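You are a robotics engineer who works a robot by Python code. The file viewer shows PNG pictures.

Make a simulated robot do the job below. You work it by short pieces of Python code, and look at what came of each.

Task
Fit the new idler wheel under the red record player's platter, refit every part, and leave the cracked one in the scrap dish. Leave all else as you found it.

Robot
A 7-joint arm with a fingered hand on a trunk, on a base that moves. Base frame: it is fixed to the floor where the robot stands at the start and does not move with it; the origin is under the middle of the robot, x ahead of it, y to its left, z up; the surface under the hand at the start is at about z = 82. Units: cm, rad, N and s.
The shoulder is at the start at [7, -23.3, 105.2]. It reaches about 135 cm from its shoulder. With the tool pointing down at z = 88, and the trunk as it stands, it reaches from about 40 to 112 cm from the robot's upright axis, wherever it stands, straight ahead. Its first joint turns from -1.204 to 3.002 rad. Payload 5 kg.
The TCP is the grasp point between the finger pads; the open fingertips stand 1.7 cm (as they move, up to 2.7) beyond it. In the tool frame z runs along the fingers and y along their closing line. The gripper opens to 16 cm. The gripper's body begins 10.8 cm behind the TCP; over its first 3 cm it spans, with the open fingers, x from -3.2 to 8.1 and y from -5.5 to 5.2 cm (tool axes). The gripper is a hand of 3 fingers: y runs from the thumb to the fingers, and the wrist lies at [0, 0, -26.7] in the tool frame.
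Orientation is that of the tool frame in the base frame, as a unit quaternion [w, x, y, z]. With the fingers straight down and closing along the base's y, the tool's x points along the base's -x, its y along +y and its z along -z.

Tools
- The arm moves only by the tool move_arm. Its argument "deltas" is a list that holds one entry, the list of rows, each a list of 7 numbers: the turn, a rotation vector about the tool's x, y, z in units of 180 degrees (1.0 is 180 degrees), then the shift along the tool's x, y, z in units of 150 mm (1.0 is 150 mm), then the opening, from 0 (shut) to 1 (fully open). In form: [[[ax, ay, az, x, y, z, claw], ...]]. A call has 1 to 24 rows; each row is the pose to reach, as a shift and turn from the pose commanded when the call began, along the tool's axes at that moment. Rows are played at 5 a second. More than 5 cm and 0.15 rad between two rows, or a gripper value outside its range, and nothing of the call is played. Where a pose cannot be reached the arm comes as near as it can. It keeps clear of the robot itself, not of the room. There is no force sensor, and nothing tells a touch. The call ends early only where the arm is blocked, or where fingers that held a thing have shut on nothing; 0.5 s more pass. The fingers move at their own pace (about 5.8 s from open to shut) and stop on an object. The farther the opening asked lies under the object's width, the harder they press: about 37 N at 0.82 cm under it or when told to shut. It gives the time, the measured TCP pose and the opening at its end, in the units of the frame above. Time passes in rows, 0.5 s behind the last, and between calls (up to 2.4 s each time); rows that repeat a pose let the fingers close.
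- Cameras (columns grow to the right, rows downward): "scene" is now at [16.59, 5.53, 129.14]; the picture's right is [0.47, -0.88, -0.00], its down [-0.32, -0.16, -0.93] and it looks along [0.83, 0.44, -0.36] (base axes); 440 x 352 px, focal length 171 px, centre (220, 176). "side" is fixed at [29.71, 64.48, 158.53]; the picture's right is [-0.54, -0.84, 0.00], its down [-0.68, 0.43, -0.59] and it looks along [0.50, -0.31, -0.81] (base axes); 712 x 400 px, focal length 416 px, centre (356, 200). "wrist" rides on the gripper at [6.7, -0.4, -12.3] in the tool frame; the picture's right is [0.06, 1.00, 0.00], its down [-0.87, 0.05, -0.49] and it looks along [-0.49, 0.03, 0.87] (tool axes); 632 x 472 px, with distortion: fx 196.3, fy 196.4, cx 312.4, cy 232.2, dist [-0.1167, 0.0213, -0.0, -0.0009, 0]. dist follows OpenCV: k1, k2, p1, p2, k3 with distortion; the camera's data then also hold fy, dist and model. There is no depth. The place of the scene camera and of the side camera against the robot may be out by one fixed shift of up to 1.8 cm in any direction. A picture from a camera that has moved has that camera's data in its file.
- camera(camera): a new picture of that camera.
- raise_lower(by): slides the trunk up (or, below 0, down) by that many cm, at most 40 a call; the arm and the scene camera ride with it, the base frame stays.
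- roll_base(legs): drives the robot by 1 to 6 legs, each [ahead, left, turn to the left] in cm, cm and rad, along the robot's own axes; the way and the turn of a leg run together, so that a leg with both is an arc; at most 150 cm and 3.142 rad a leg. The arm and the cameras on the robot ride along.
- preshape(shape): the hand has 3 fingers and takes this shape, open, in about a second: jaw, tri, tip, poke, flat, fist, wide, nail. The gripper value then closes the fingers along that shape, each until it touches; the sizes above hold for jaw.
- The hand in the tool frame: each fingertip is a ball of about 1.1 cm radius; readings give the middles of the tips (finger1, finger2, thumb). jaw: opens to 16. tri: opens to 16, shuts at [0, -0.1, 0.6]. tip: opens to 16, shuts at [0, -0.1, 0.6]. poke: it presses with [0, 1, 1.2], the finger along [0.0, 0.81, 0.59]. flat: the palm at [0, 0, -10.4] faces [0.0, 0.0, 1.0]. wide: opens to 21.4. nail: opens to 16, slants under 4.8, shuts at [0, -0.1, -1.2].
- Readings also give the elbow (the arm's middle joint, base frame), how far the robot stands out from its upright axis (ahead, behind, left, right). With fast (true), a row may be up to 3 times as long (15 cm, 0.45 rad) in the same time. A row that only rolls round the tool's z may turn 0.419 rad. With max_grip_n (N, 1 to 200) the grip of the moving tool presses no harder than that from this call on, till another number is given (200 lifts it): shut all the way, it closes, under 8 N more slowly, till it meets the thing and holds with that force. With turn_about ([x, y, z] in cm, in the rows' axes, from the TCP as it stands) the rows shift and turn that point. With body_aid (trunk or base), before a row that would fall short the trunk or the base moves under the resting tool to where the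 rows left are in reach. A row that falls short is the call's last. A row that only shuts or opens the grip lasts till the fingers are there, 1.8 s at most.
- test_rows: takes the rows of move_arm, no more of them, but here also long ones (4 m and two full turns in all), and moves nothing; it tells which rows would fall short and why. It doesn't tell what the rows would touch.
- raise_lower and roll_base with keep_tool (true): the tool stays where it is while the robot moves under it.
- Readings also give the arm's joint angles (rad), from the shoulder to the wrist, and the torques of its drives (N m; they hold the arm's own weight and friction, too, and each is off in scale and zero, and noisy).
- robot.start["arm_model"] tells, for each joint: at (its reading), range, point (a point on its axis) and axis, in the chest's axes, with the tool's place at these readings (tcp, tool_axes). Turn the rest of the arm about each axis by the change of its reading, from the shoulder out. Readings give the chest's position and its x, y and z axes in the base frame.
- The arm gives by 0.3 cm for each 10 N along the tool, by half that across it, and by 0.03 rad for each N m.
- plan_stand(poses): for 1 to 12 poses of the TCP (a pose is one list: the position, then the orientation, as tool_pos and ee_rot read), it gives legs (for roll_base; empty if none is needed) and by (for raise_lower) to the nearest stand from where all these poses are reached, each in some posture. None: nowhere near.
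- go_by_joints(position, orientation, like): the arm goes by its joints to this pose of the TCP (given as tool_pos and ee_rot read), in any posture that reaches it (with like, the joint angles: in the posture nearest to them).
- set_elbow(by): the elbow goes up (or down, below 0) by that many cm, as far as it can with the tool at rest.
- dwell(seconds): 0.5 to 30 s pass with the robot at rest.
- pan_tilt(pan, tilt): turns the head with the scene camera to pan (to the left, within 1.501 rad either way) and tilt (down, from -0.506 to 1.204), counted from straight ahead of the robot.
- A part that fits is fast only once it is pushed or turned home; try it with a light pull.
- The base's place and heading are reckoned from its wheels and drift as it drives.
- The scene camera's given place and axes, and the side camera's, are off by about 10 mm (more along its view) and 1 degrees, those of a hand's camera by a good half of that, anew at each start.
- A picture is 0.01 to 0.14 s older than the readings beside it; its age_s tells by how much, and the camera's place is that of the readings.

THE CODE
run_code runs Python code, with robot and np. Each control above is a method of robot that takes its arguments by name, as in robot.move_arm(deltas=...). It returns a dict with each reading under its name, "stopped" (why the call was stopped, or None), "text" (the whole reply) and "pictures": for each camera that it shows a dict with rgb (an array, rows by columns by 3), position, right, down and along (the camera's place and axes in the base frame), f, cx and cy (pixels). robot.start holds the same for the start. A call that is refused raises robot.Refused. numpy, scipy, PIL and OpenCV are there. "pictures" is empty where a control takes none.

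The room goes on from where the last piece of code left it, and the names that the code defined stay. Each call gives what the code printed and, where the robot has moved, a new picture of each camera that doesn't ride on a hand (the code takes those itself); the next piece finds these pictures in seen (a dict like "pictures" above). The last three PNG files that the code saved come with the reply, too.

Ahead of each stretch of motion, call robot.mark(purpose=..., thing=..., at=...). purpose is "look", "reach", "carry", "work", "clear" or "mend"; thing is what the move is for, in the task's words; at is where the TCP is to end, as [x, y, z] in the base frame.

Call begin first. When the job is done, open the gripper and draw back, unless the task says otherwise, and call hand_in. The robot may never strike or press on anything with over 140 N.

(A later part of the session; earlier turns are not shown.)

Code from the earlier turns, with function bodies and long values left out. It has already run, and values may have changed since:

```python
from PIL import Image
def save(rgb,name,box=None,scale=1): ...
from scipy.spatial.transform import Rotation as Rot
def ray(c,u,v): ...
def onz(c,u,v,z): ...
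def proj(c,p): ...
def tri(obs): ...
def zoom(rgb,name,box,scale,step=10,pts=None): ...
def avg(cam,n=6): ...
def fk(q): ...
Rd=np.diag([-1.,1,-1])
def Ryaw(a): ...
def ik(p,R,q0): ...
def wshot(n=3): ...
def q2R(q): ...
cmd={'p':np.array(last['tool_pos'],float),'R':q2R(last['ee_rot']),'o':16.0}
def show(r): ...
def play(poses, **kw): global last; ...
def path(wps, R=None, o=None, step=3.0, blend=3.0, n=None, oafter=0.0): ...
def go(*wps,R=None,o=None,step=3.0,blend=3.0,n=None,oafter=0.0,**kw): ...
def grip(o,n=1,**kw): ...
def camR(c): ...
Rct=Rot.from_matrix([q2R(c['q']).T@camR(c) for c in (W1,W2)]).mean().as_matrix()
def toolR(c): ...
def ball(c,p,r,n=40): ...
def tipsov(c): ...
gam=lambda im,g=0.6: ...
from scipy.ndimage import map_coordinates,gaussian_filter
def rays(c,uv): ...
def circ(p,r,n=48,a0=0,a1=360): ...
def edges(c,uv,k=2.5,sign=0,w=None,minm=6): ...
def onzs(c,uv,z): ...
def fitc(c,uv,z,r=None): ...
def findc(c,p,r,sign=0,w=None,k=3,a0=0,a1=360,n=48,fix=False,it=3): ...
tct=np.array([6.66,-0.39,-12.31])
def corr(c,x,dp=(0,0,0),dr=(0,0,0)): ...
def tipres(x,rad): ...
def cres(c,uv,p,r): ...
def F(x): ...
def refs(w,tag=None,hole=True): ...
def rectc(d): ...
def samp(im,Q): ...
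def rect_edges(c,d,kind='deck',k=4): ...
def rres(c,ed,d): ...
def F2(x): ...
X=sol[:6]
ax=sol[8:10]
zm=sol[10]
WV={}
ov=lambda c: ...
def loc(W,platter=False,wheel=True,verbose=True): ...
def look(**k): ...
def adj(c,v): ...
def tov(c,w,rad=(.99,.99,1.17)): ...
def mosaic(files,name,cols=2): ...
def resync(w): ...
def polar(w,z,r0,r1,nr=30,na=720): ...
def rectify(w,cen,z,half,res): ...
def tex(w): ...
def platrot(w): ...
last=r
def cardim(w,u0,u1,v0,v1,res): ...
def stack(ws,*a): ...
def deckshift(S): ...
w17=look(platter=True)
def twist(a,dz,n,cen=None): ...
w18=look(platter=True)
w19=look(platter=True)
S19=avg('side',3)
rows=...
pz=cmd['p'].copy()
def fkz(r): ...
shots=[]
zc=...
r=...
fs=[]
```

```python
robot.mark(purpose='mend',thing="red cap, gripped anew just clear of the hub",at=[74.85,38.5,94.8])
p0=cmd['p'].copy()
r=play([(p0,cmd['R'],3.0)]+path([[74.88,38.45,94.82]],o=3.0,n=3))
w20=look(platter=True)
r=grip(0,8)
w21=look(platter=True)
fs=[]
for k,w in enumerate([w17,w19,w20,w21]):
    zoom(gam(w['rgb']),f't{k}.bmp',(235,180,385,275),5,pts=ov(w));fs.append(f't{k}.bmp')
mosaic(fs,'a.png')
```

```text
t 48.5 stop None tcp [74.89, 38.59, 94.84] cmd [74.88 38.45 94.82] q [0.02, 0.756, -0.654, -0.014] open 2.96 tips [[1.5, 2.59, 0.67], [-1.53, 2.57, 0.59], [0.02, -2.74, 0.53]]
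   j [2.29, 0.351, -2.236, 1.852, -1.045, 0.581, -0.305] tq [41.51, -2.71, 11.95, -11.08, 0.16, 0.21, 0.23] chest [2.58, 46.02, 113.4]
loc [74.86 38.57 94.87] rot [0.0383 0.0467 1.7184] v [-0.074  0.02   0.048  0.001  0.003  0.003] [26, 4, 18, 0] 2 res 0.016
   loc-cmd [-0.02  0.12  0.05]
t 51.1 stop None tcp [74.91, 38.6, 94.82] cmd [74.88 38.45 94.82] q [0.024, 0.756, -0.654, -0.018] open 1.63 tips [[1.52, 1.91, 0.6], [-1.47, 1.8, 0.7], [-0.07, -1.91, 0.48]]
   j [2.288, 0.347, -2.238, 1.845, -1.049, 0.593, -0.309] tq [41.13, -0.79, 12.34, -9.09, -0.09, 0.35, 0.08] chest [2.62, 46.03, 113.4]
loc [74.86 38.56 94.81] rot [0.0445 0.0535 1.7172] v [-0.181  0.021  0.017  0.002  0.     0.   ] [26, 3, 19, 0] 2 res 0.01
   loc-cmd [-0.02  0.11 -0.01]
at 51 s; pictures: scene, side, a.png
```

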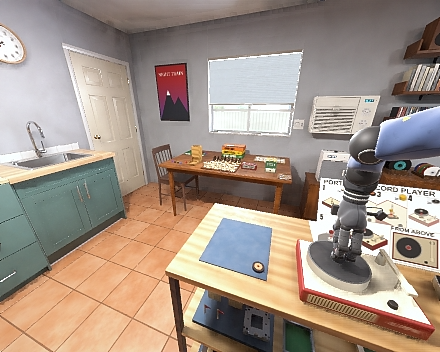

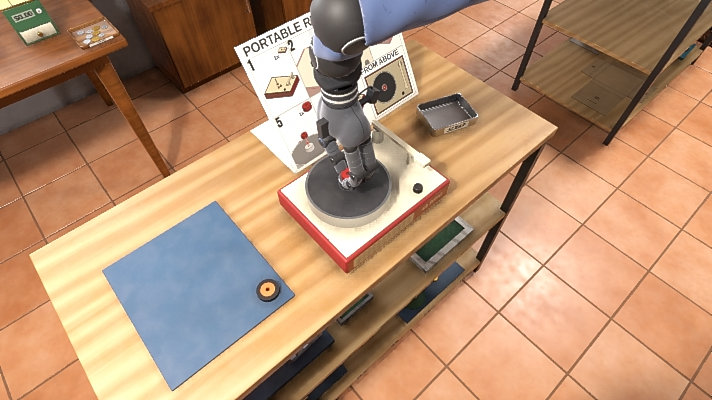

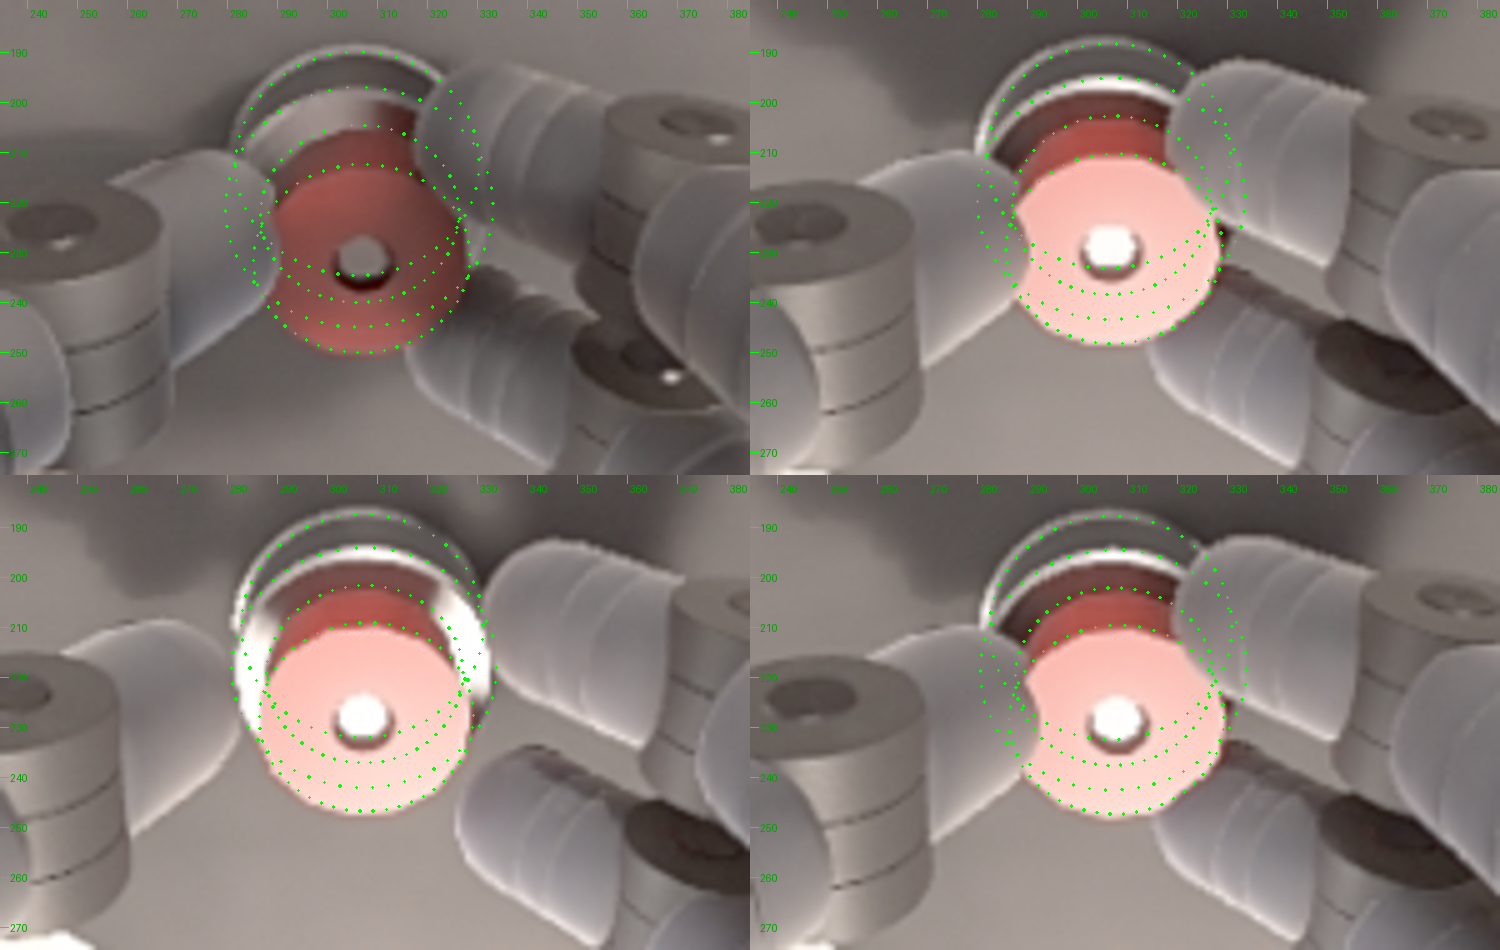

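```python
def rock(a,dz,p0=None,R0=None,zc=94.2):
    p0=cmd['p'] if p0 is None else p0;R0=cmd['R'] if R0 is None else R0
    u=-R0[:,0].copy();u[2]=0;u/=np.linalg.norm(u);Rx=Rot.from_rotvec(u*a).as_matrix();cen=np.r_[ax,p0[2]-0.55]
    return (cen+Rx@(p0-cen)+[0,0,dz],Rx@R0,cmd['o'])
def defl(w): 
    print('  defl tool: rot',Rot.from_matrix(cmd['R'].T@w['Rt']).as_rotvec().round(4),'pos',(cmd['R'].T@(w['tcpc']-cmd['p'])).round(2))
defl(w20);defl(w21)
robot.mark(purpose='work',thing="red cap, load evened for the pull",at=[74.85,38.5,94.7])
r=play([rock(0.025,-0.12),rock(0.05,-0.25)])
w22=look(platter=True);defl(w22)
zoom(gam(w22['rgb']),'b.png',(235,170,385,280),9,pts=np.vstack([tov(w22,w22),ov(w22)]))
```

```text
defl tool: rot [-0.0033  0.0012  0.0012] pos [-0.12  0.01 -0.05]
  defl tool: rot [-0.0114  0.001   0.0023] pos [-0.11  0.    0.01]
t 51.8 stop None tcp [74.9, 38.49, 94.67] cmd [74.91 38.45 94.56] q [0.04, 0.757, -0.652, -0.034] open 1.67 tips [[1.52, 1.91, 0.6], [-1.47, 1.91, 0.74], [-0.07, -1.91, 0.48]]
   j [2.25, 0.353, -2.196, 1.806, -1.121, 0.625, -0.36] tq [39.28, -2.57, 12.4, -6.63, -0.16, 1.1, 0.11] chest [2.62, 46.03, 113.2]
loc [74.97 38.57 94.75] rot [0.0765 0.088  1.7241] v [-0.004  0.153  0.035  0.002 -0.003  0.006] [26, 3, 20, 0] 2 res 0.013
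   loc-cmd [0.06 0.12 0.19]
  defl tool: rot [-0.0027 -0.0002 -0.0058] pos [-0.11 -0.06 -0.2 ]
at 52 s; pictures: scene, side, b.png
```

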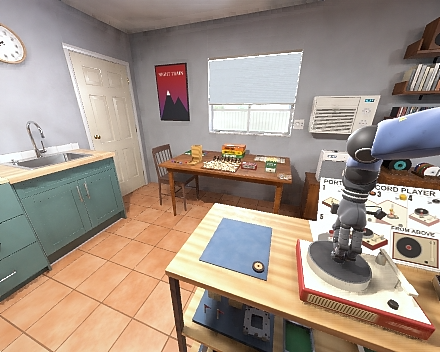

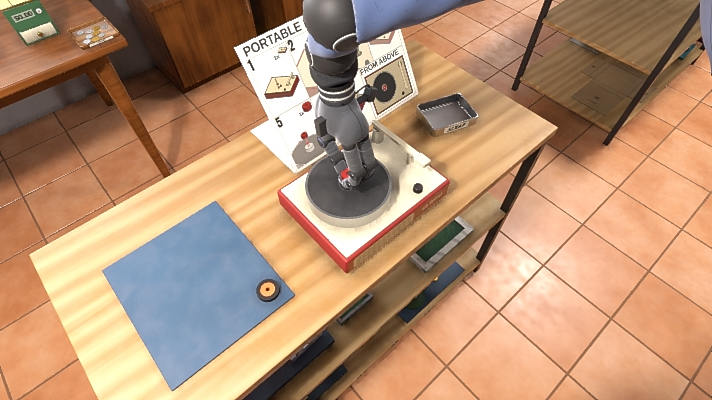

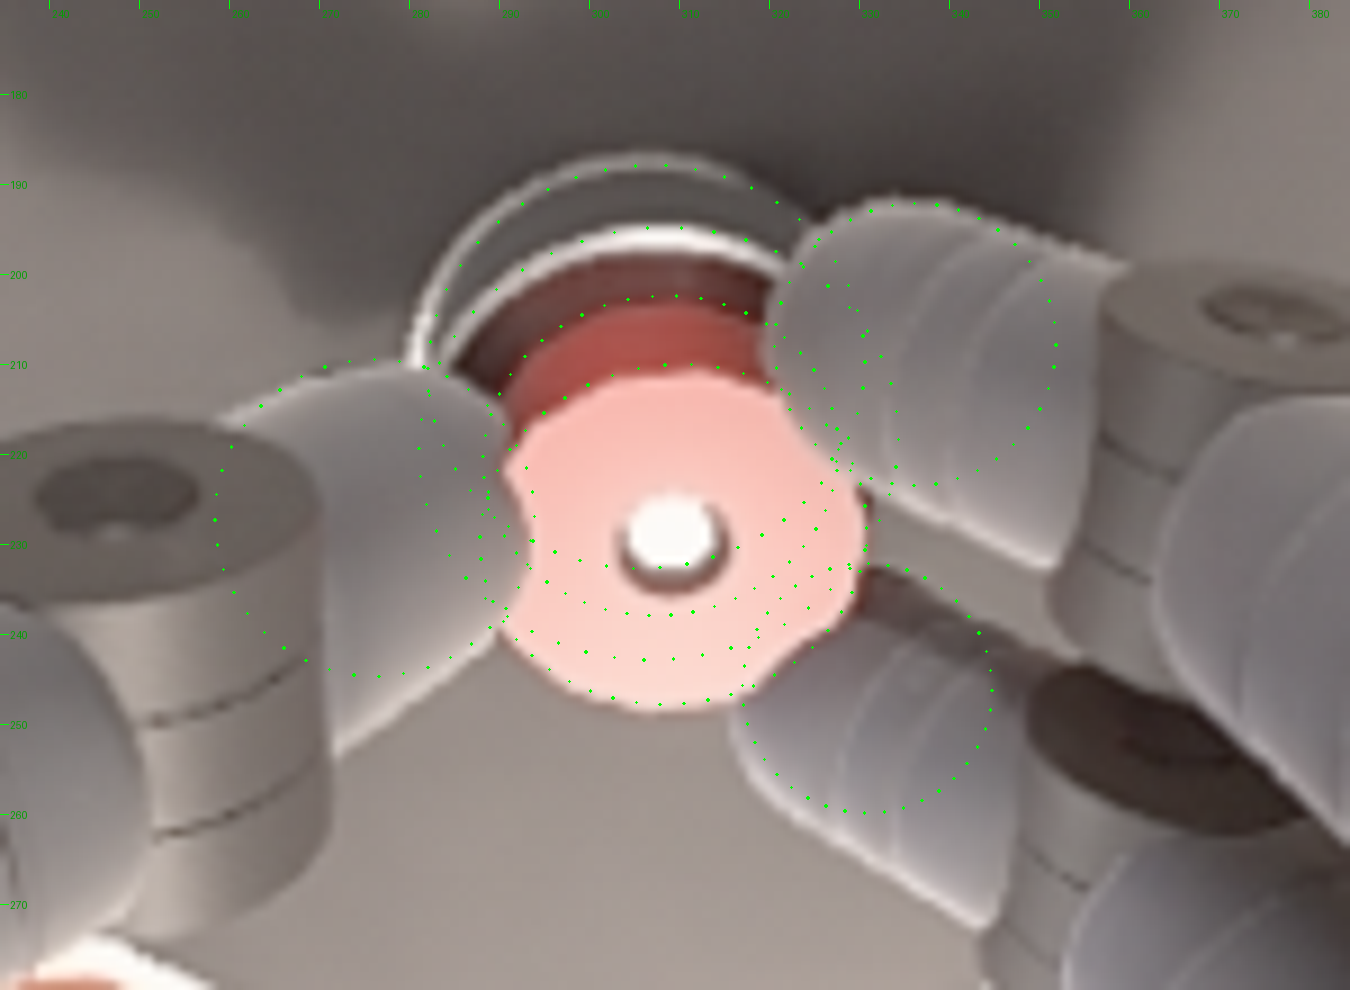

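```python
robot.mark(purpose='work',thing="red cap, pulled while turning",at=[74.7,38.6,95.4])
P_=twist(1.6,0,11)
zs=[95.0,95.3]+[95.35]*9
r=play([(np.r_[p[:2],z],R,o) for (p,R,o),z in zip(P_,zs)])
shots=[wshot(1)];zc=95.35
if not r['stopped'] and r['tool_pos'][2]<zc-0.25:
    w23=loc(shots[0],platter=True);defl(w23)
    r=play([(np.r_[cmd['p'][:2],94.75],cmd['R'],0)]);shots.append(wshot(1))
fs=[]
for k,W_ in enumerate(shots):
    w=loc(W_,platter=True);zoom(gam(w['rgb']),f't{k}.bmp',(255,175,365,275),6,pts=ov(w));fs.append(f't{k}.bmp')
defl(w)
mosaic(fs,'a.png');S_=avg('side',3);print(deckshift(S_));zoom(gam(S_['rgb'],.8),'b.png',(290,115,410,235),8)
```

```text
t 54.5 stop None tcp [74.44, 38.83, 95.0] cmd [74.67 38.73 95.35] q [0.053, 0.995, 0.09, 0.002] open 1.59 tips [[1.52, 1.91, 0.6], [-1.53, 1.86, 0.73], [-0.07, -1.91, 0.48]]
   j [2.293, 0.311, -2.206, 1.876, -1.126, 0.51, -1.881] tq [48.96, 1.2, 15.3, -14.98, -0.6, -0.89, 0.09] chest [2.62, 46.05, 113.12]
loc [74.53 38.81 94.9 ] rot [ 0.0123 -0.1571 -2.9613] v [-0.001  0.064 -0.055  0.002 -0.005 -0.005] [3, 1, 32, 19] 2 res 0.015
  defl tool: rot [-0.0059 -0.0013  0.002 ] pos [-0.12 -0.15  0.44]
t 55.0 stop None tcp [74.43, 38.84, 94.96] cmd [74.67 38.73 94.75] q [0.056, 0.994, 0.089, 0.006] open 1.6 tips [[1.52, 1.91, 0.6], [-1.53, 1.86, 0.73], [-0.07, -1.91, 0.48]]
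   j [2.292, 0.307, -2.208, 1.878, -1.127, 0.503, -1.878] tq [42.48, -0.91, 11.68, -13.57, -0.14, -1.14, 0.05] chest [2.6, 46.0, 113.19]
loc [74.53 38.81 94.9 ] rot [ 0.0123 -0.1571 -2.9613] v [-0.001  0.064 -0.055  0.002 -0.005 -0.005] [3, 1, 32, 19] 2 res 0.015
loc [74.52 38.8  94.86] rot [ 0.0177 -0.1645 -2.956 ] v [-0.02  -0.04  -0.02   0.002 -0.002 -0.   ] [5, 20, 40, 20] 2 res 0.015
  defl tool: rot [-0.0114  0.0021 -0.0027] pos [-0.14 -0.09 -0.12]
[-0.002   0.0084  0.0006]
at 55 s; pictures: scene, side, a.png, b.png
```

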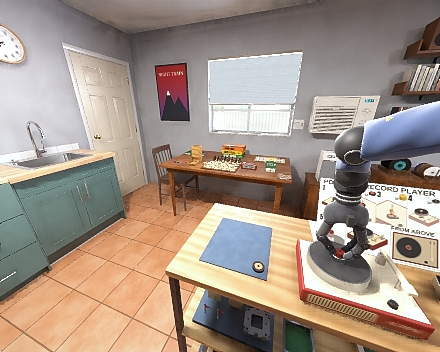

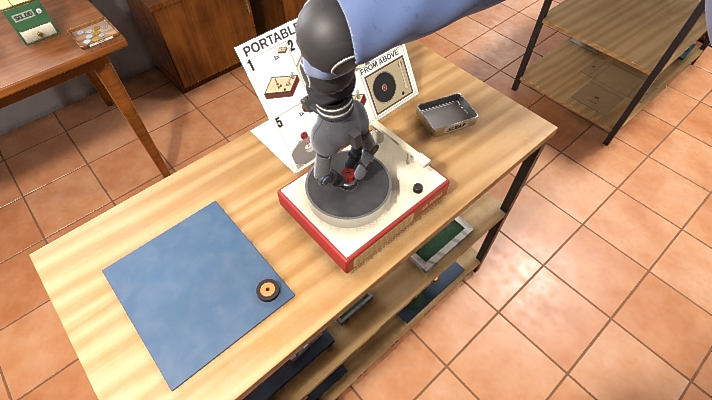

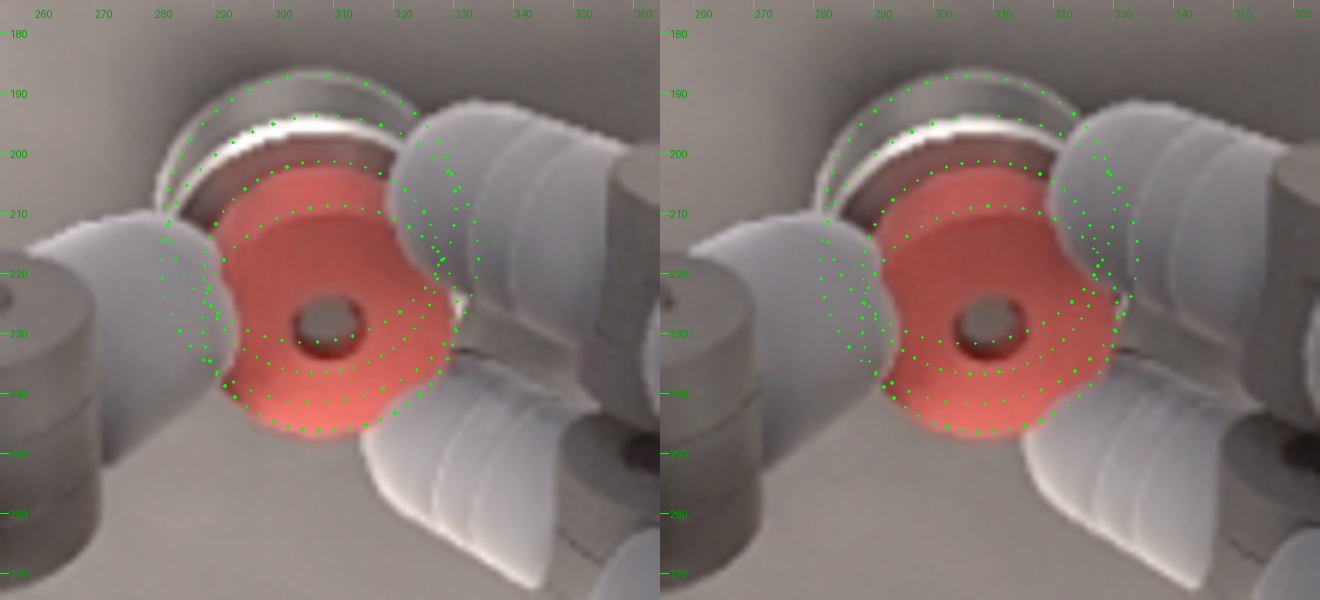

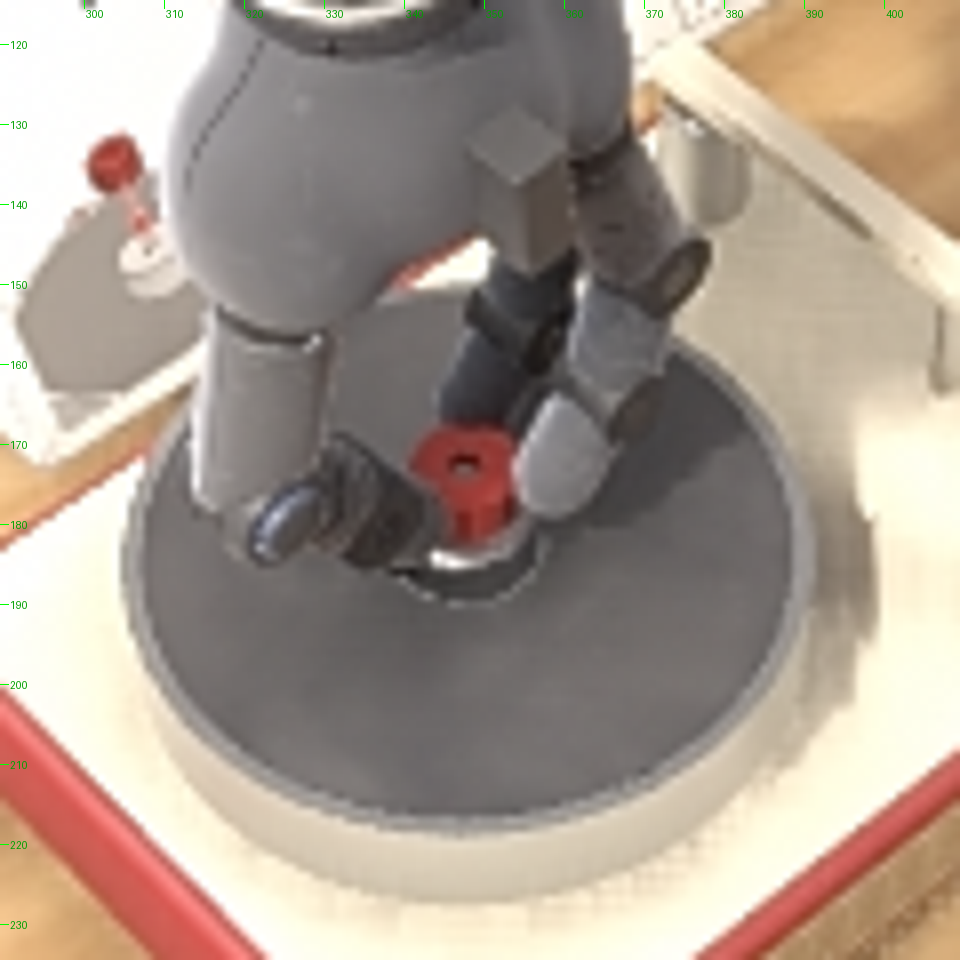

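```python
w24=w
r=grip(0,8,max_grip_n=100)
r=robot.dwell(seconds=1.0);last=r;show(r)
w25=look(platter=True);defl(w25)
fs=[]
for k,w in enumerate([w24,w25]):
    zoom(gam(w['rgb']),f't{k}.bmp',(235,180,385,275),7,pts=ov(w));fs.append(f't{k}.bmp')
mosaic(fs,'a.png',1)
def tex2(w):
    g=polar(w,zm,4,7.8,30,720).mean(-1);t=(gaussian_filter(g,(1,1.5))/gaussian_filter(g,(5,8),mode='nearest')-1);return np.clip(t,-.012,.012)
T1=tex2(WV['1'])
def platrot(w):
    t=tex2(w);cc=np.array([np.sum(T1*np.roll(t,-k,1)) for k in range(720)]);return np.argmax(cc)/2,round((cc.max()-cc.mean())/cc.std(),1)
for w in (w17,w18,w19,w20,w22,w24,w25):print(platrot(w))
rows=[]
for w in [WV['1'],w17,w20,w25]:
    g=polar(w,zm,3.5,8,40).mean(-1);g=gaussian_filter(g,1.5)/gaussian_filter(g,(12,20),mode='nearest')
    rows+= [np.clip((g-1)*2500+128,0,255),np.zeros((3,720))]
Image.fromarray(np.vstack(rows).astype(np.uint8)).resize((1440,344)).save('c.png')
zoom(w25['rgb'],'b.png',(0,0,632,472),2,50)
```

```text
t 56.7 stop None tcp [74.43, 38.84, 94.96] cmd [74.67 38.73 94.75] q [0.056, 0.994, 0.089, 0.006] open 1.6 tips [[1.52, 1.91, 0.6], [-1.53, 1.86, 0.73], [-0.07, -1.91, 0.48]]
   j [2.292, 0.307, -2.208, 1.878, -1.127, 0.503, -1.88] tq [42.4, 0.26, 11.76, -13.07, -0.01, -1.23, 0.22] chest [2.59, 45.99, 113.17]
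t 57.7 stop None tcp [74.43, 38.84, 94.96] cmd [74.67 38.73 94.75] q [0.056, 0.994, 0.089, 0.006] open 1.6 tips [[1.52, 1.91, 0.6], [-1.53, 1.86, 0.73], [-0.07, -1.91, 0.48]]
   j [2.292, 0.307, -2.208, 1.878, -1.127, 0.503, -1.88] tq [42.85, -0.59, 12.3, -12.97, -0.02, -1.47, 0.23] chest [2.59, 46.0, 113.17]
loc [74.52 38.81 94.86] rot [ 0.0154 -0.166  -2.9564] v [-0.017 -0.039 -0.03   0.001 -0.001 -0.001] [5, 20, 40, 20] 2 res 0.015
   loc-cmd [-0.15  0.08  0.11]
  defl tool: rot [-0.0122  0.0005 -0.0024] pos [-0.13 -0.09 -0.12]
(np.float64(7.5), np.float64(4.5))
(np.float64(31.0), np.float64(5.0))
(np.float64(100.5), np.float64(2.8))
(np.float64(99.0), np.float64(2.8))
(np.float64(98.5), np.float64(3.3))
(np.float64(190.0), np.float64(3.8))
(np.float64(190.0), np.float64(3.8))
at 58 s; pictures: scene, side, a.png, c.png, b.png
```

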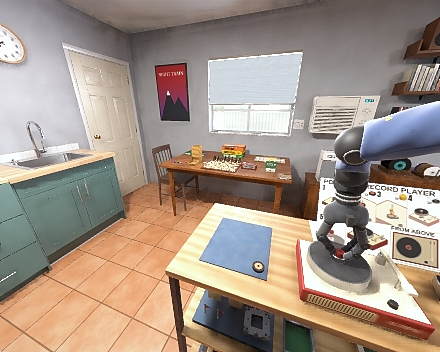

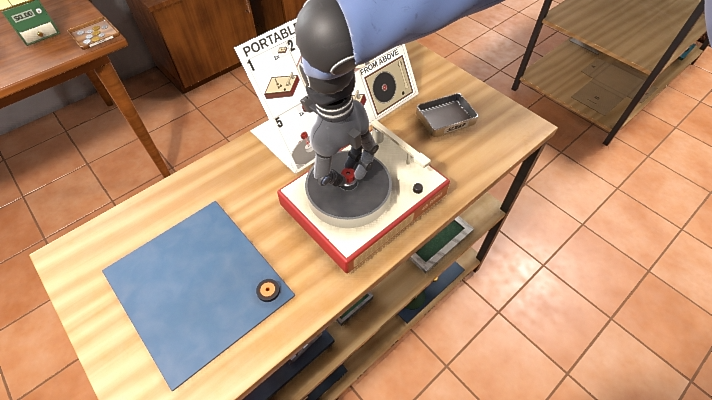

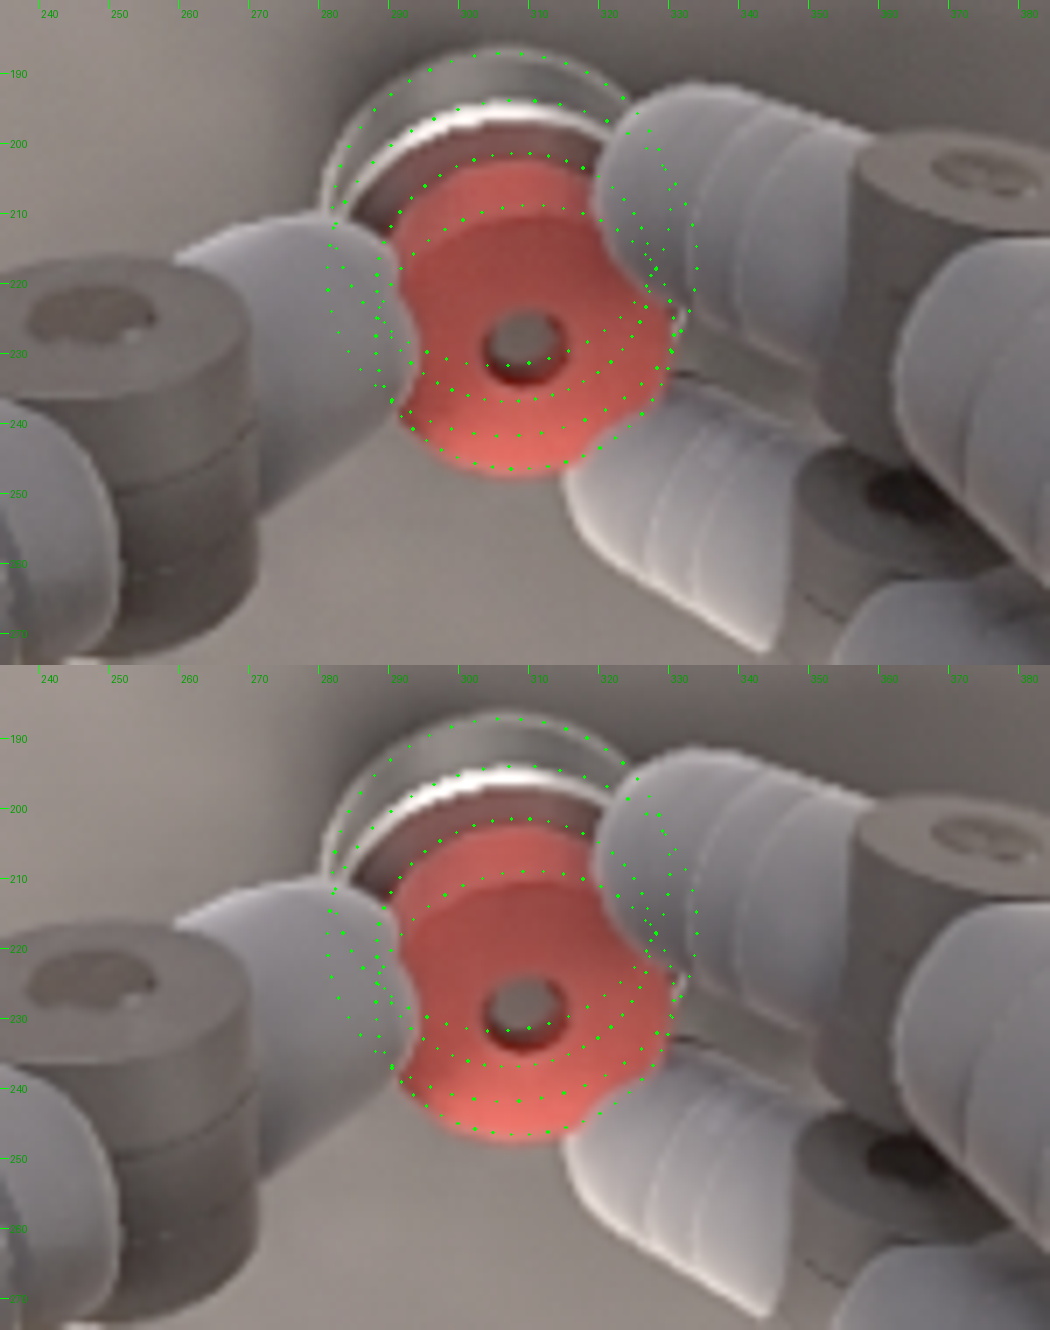

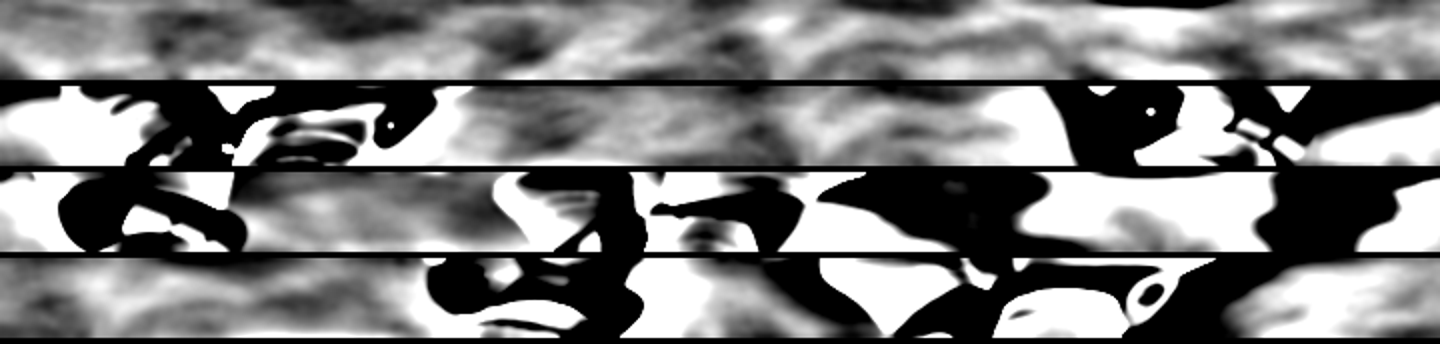

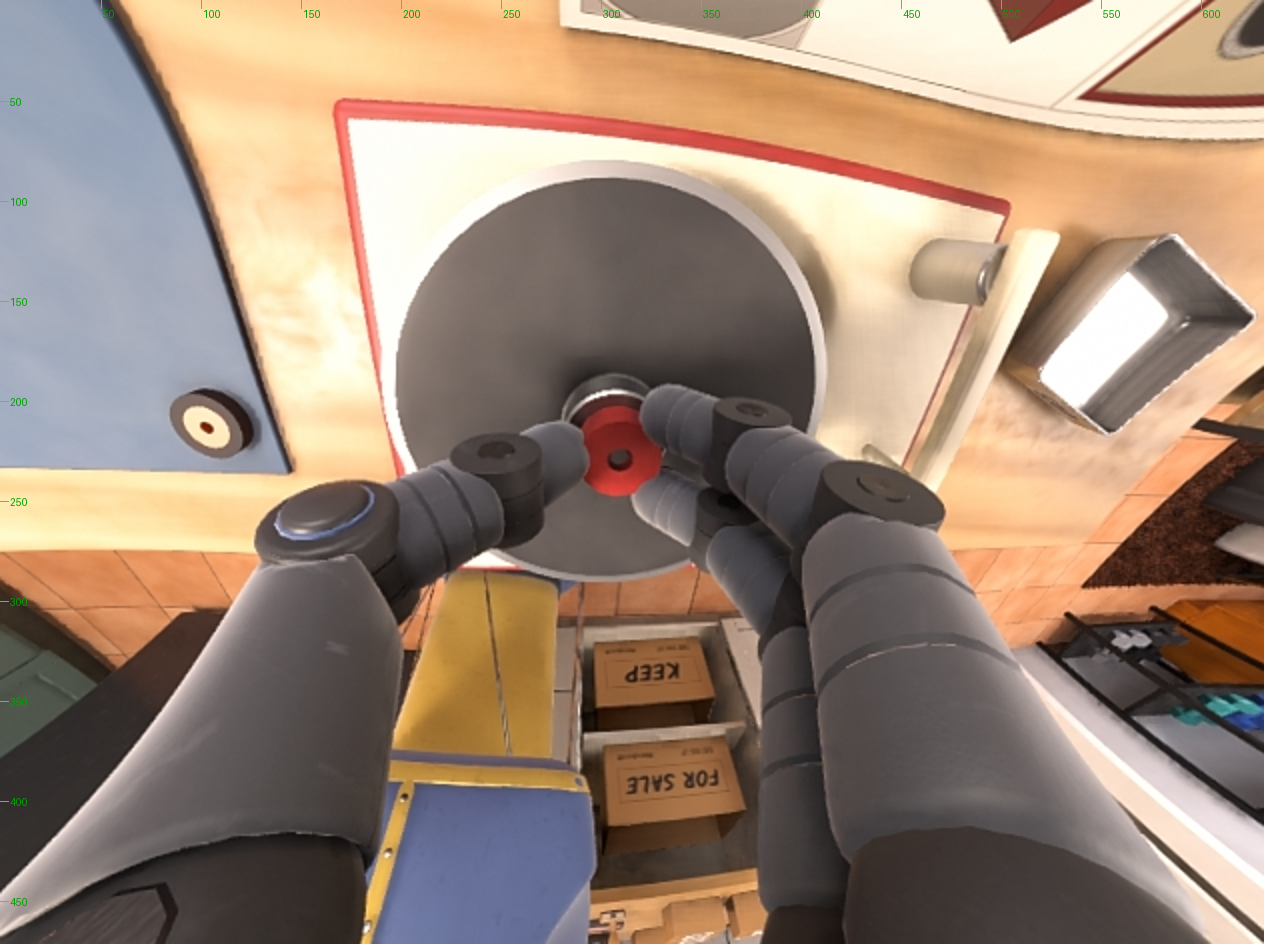

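```python
robot.mark(purpose='mend',thing="platter turned back as it was; nails for the red cap's rim",at=[74.65,38.3,96.0])
r=play(twist(-3.32,0.05,23),max_grip_n=200)
p0=cmd['p'].copy()
r=play([(p0,cmd['R'],3.2)]+path([[74.66,38.3,95.6]],R=Rd,o=4.5,n=3))
r=robot.preshape(shape='nail');last=r;show(r);print(r['text'][-300:]);cmd['o']=16
r=grip(4.6,3)
w26=look(platter=True);defl(w26);print(platrot(w26))
zoom(gam(w26['rgb']),'b.png',(200,160,420,300),6.5,pts=np.vstack([tov(w26,w26),ov(w26)]))
S_=avg('side',3);zoom(gam(S_['rgb'],.8),'a.png',(300,125,400,215),10)
```

```text
t 62.8 stop None tcp [74.7, 38.24, 94.73] cmd [74.59 38.23 94.8 ] q [-0.001, -0.002, 0.999, 0.051] open 1.6 tips [[1.52, 1.91, 0.6], [-1.48, 1.91, 0.7], [-0.07, -1.91, 0.48]]
   j [2.11, 0.529, -1.946, 1.89, -1.234, 0.426, 1.36] tq [42.29, -4.62, 18.79, -6.25, 1.06, 1.22, 0.42] chest [2.6, 45.93, 113.0]
t 64.9 stop None tcp [74.65, 38.14, 95.57] cmd [74.66 38.3  95.6 ] q [0.0, -0.001, 1.0, -0.001] open 4.5 tips [[1.43, 3.31, 0.63], [-1.49, 3.28, 0.64], [0.0, -3.52, 0.53]]
   j [2.182, 0.442, -2.035, 1.871, -1.239, 0.464, 1.377] tq [40.77, -2.39, 15.17, -7.86, 0.12, 0.12, 0.16] chest [2.48, 45.91, 113.2]
t 65.8 stop None tcp [74.52, 38.36, 95.7] cmd [74.66 38.3  95.6 ] q [0.0, -0.001, 1.0, -0.001] open 15.89 tips [[1.54, 8.8, 0.72], [-1.45, 8.98, 0.75], [-0.07, -9.1, 0.48]]
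   j [2.182, 0.44, -2.033, 1.871, -1.239, 0.464, 1.377] tq [40.99, -2.63, 14.63, -7.97, 0.15, 0.02, 0.26] chest [2.49, 45.91, 113.2]

elbow: [52.5, 2.05, 142.08]
trunk travel left (down, up): [-52.2, 41.8]
robot x, y, heading: [1.7, 46.19, 0.0]
stands out: [78.2, 28.0, 28.0, 53.6]
chest position: [2.49, 45.91, 113.2]
chest axes: [[1.0, -0.0005, -0.0046], [0.0005, 1.0, 0.0029], [0.0046, -0.0029, 1.0]]
head pan, tilt: [0.487, 0.36]
t 68.5 stop None tcp [74.52, 38.35, 95.7] cmd [74.66 38.3  95.6 ] q [0.0, -0.001, 1.0, -0.001] open 4.68 tips [[1.48, 3.25, -1.08], [-1.53, 3.33, -1.07], [0.0, -3.41, -1.27]]
   j [2.182, 0.44, -2.033, 1.871, -1.239, 0.464, 1.377] tq [40.82, -3.29, 14.63, -7.66, -0.02, 0.18, 0.27] chest [2.49, 45.91, 113.2]
loc [74.62 38.31 95.64] rot [-0.0013  0.0006  0.002 ] v [-0.078  0.103  0.023 -0.001  0.001  0.001] [40, 20, 14, 17] 2 res 0.008
   loc-cmd [-0.04  0.01  0.04]
  defl tool: rot [ 0.0013  0.0006 -0.002 ] pos [ 0.04  0.01 -0.04]
(np.float64(2.5), np.float64(4.5))
at 69 s; pictures: scene, side, b.png, a.png
```

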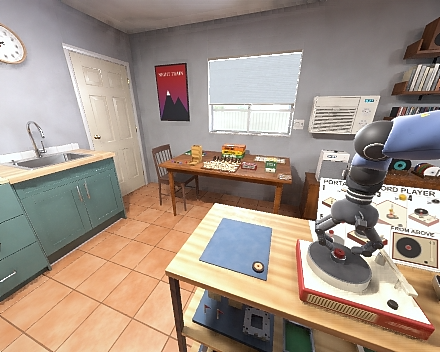

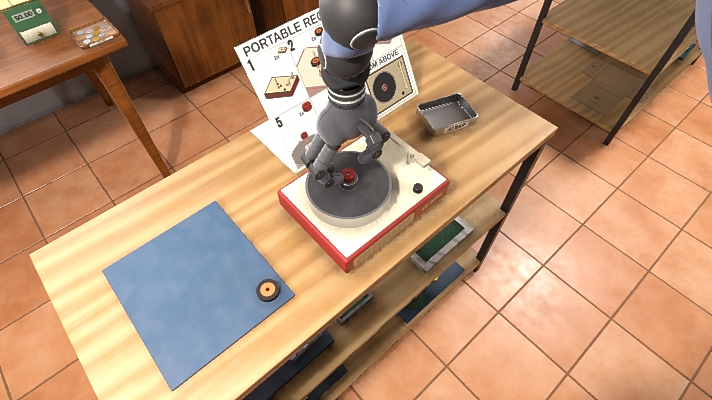

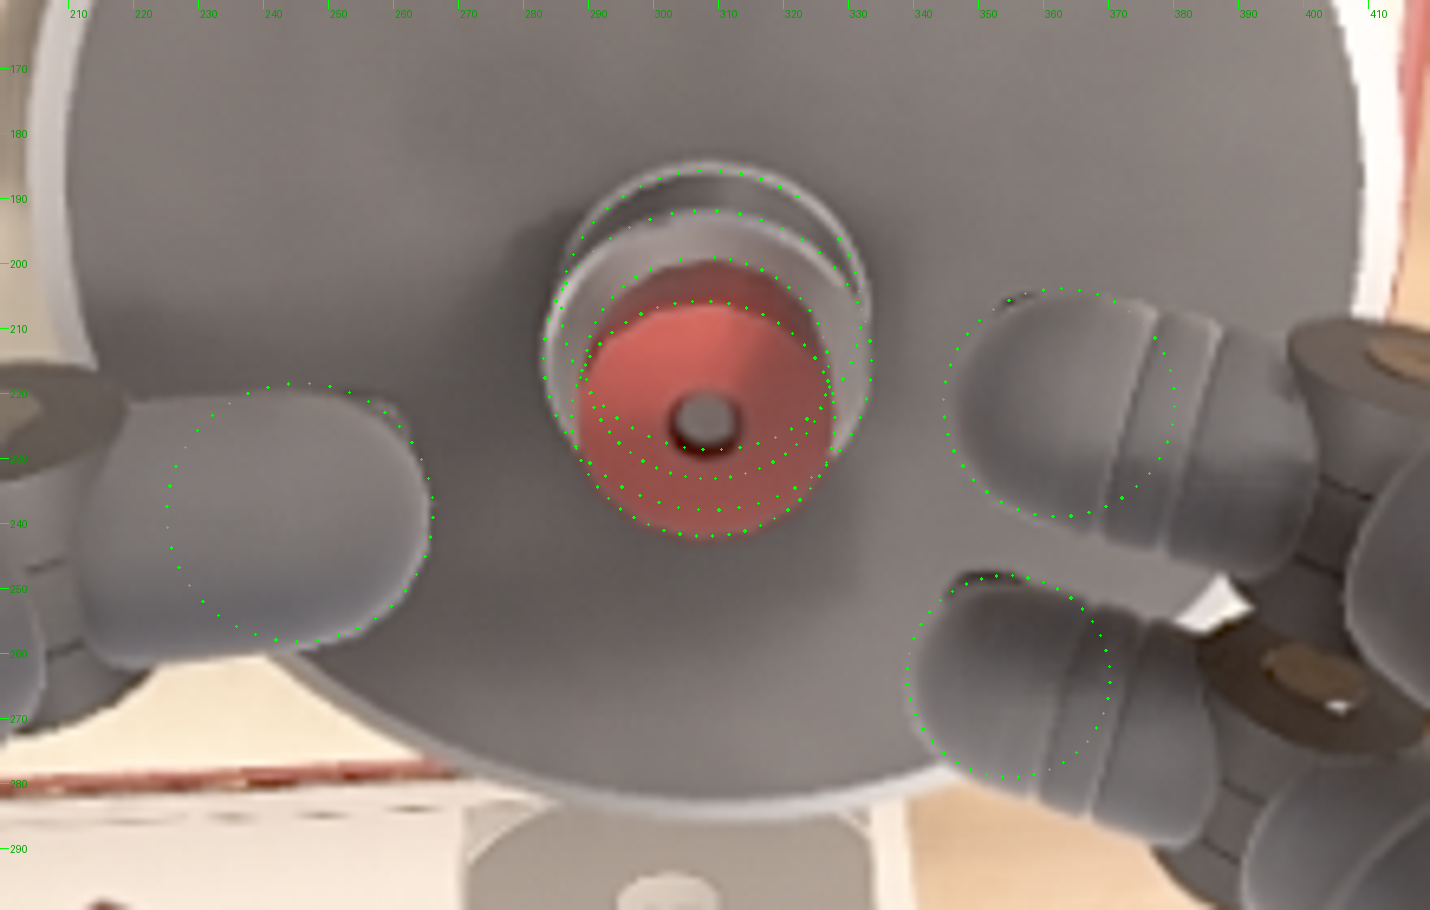

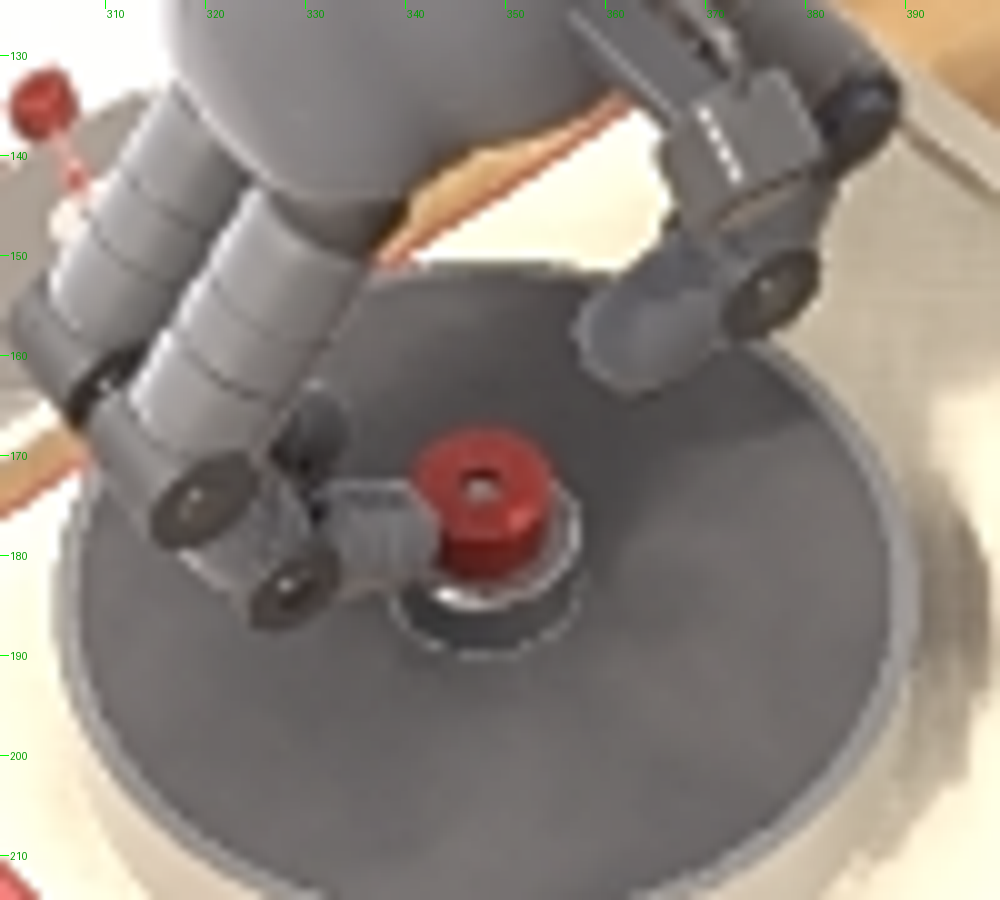

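```python
Rc_=Rot.from_rotvec(X[3:6]).as_matrix()@Rct;oc_=tct+X[:3]
TC=dict(w26);TC['position']=oc_;TC['right'],TC['down'],TC['along']=Rc_.T
for nm,(u,v),t in (('f1',(354.6,205.7),[1.5,3.29,-1.08]),('f2',(347.3,248.2),[-1.5,3.29,-1.08]),('th',(260.7,221.8),[0,-3.41,-1.27])):
    print(nm,[(onz(TC,u,v,z)-t).round(2) for z in (-.6,-.3,0,.3)])
Wn=avg('wrist',10)
zoom(np.clip((Wn['rgb']-15)*3,0,255),'a.png',(325,192,400,290),12)
zoom(np.clip((Wn['rgb']-15)*3,0,255),'b.png',(215,205,280,270),14)
Cn_=avg('scene',6);zoom(gam(Cn_['rgb'],.7),'c.png',(305,205,395,280),13)
```

```text
f1 [array([ 0.71, -0.52,  0.48]), array([ 0.6 , -0.44,  0.78]), array([ 0.48, -0.37,  1.08]), array([ 0.37, -0.3 ,  1.38])]
f2 [array([ 0.8 , -0.5 ,  0.48]), array([ 0.6 , -0.42,  0.78]), array([ 0.41, -0.35,  1.08]), array([ 0.21, -0.27,  1.38])]
th [array([0.81, 0.77, 0.67]), array([0.65, 0.68, 0.97]), array([0.5 , 0.6 , 1.27]), array([0.34, 0.52, 1.57])]
at 69 s; pictures: a.png, b.png, c.png
```

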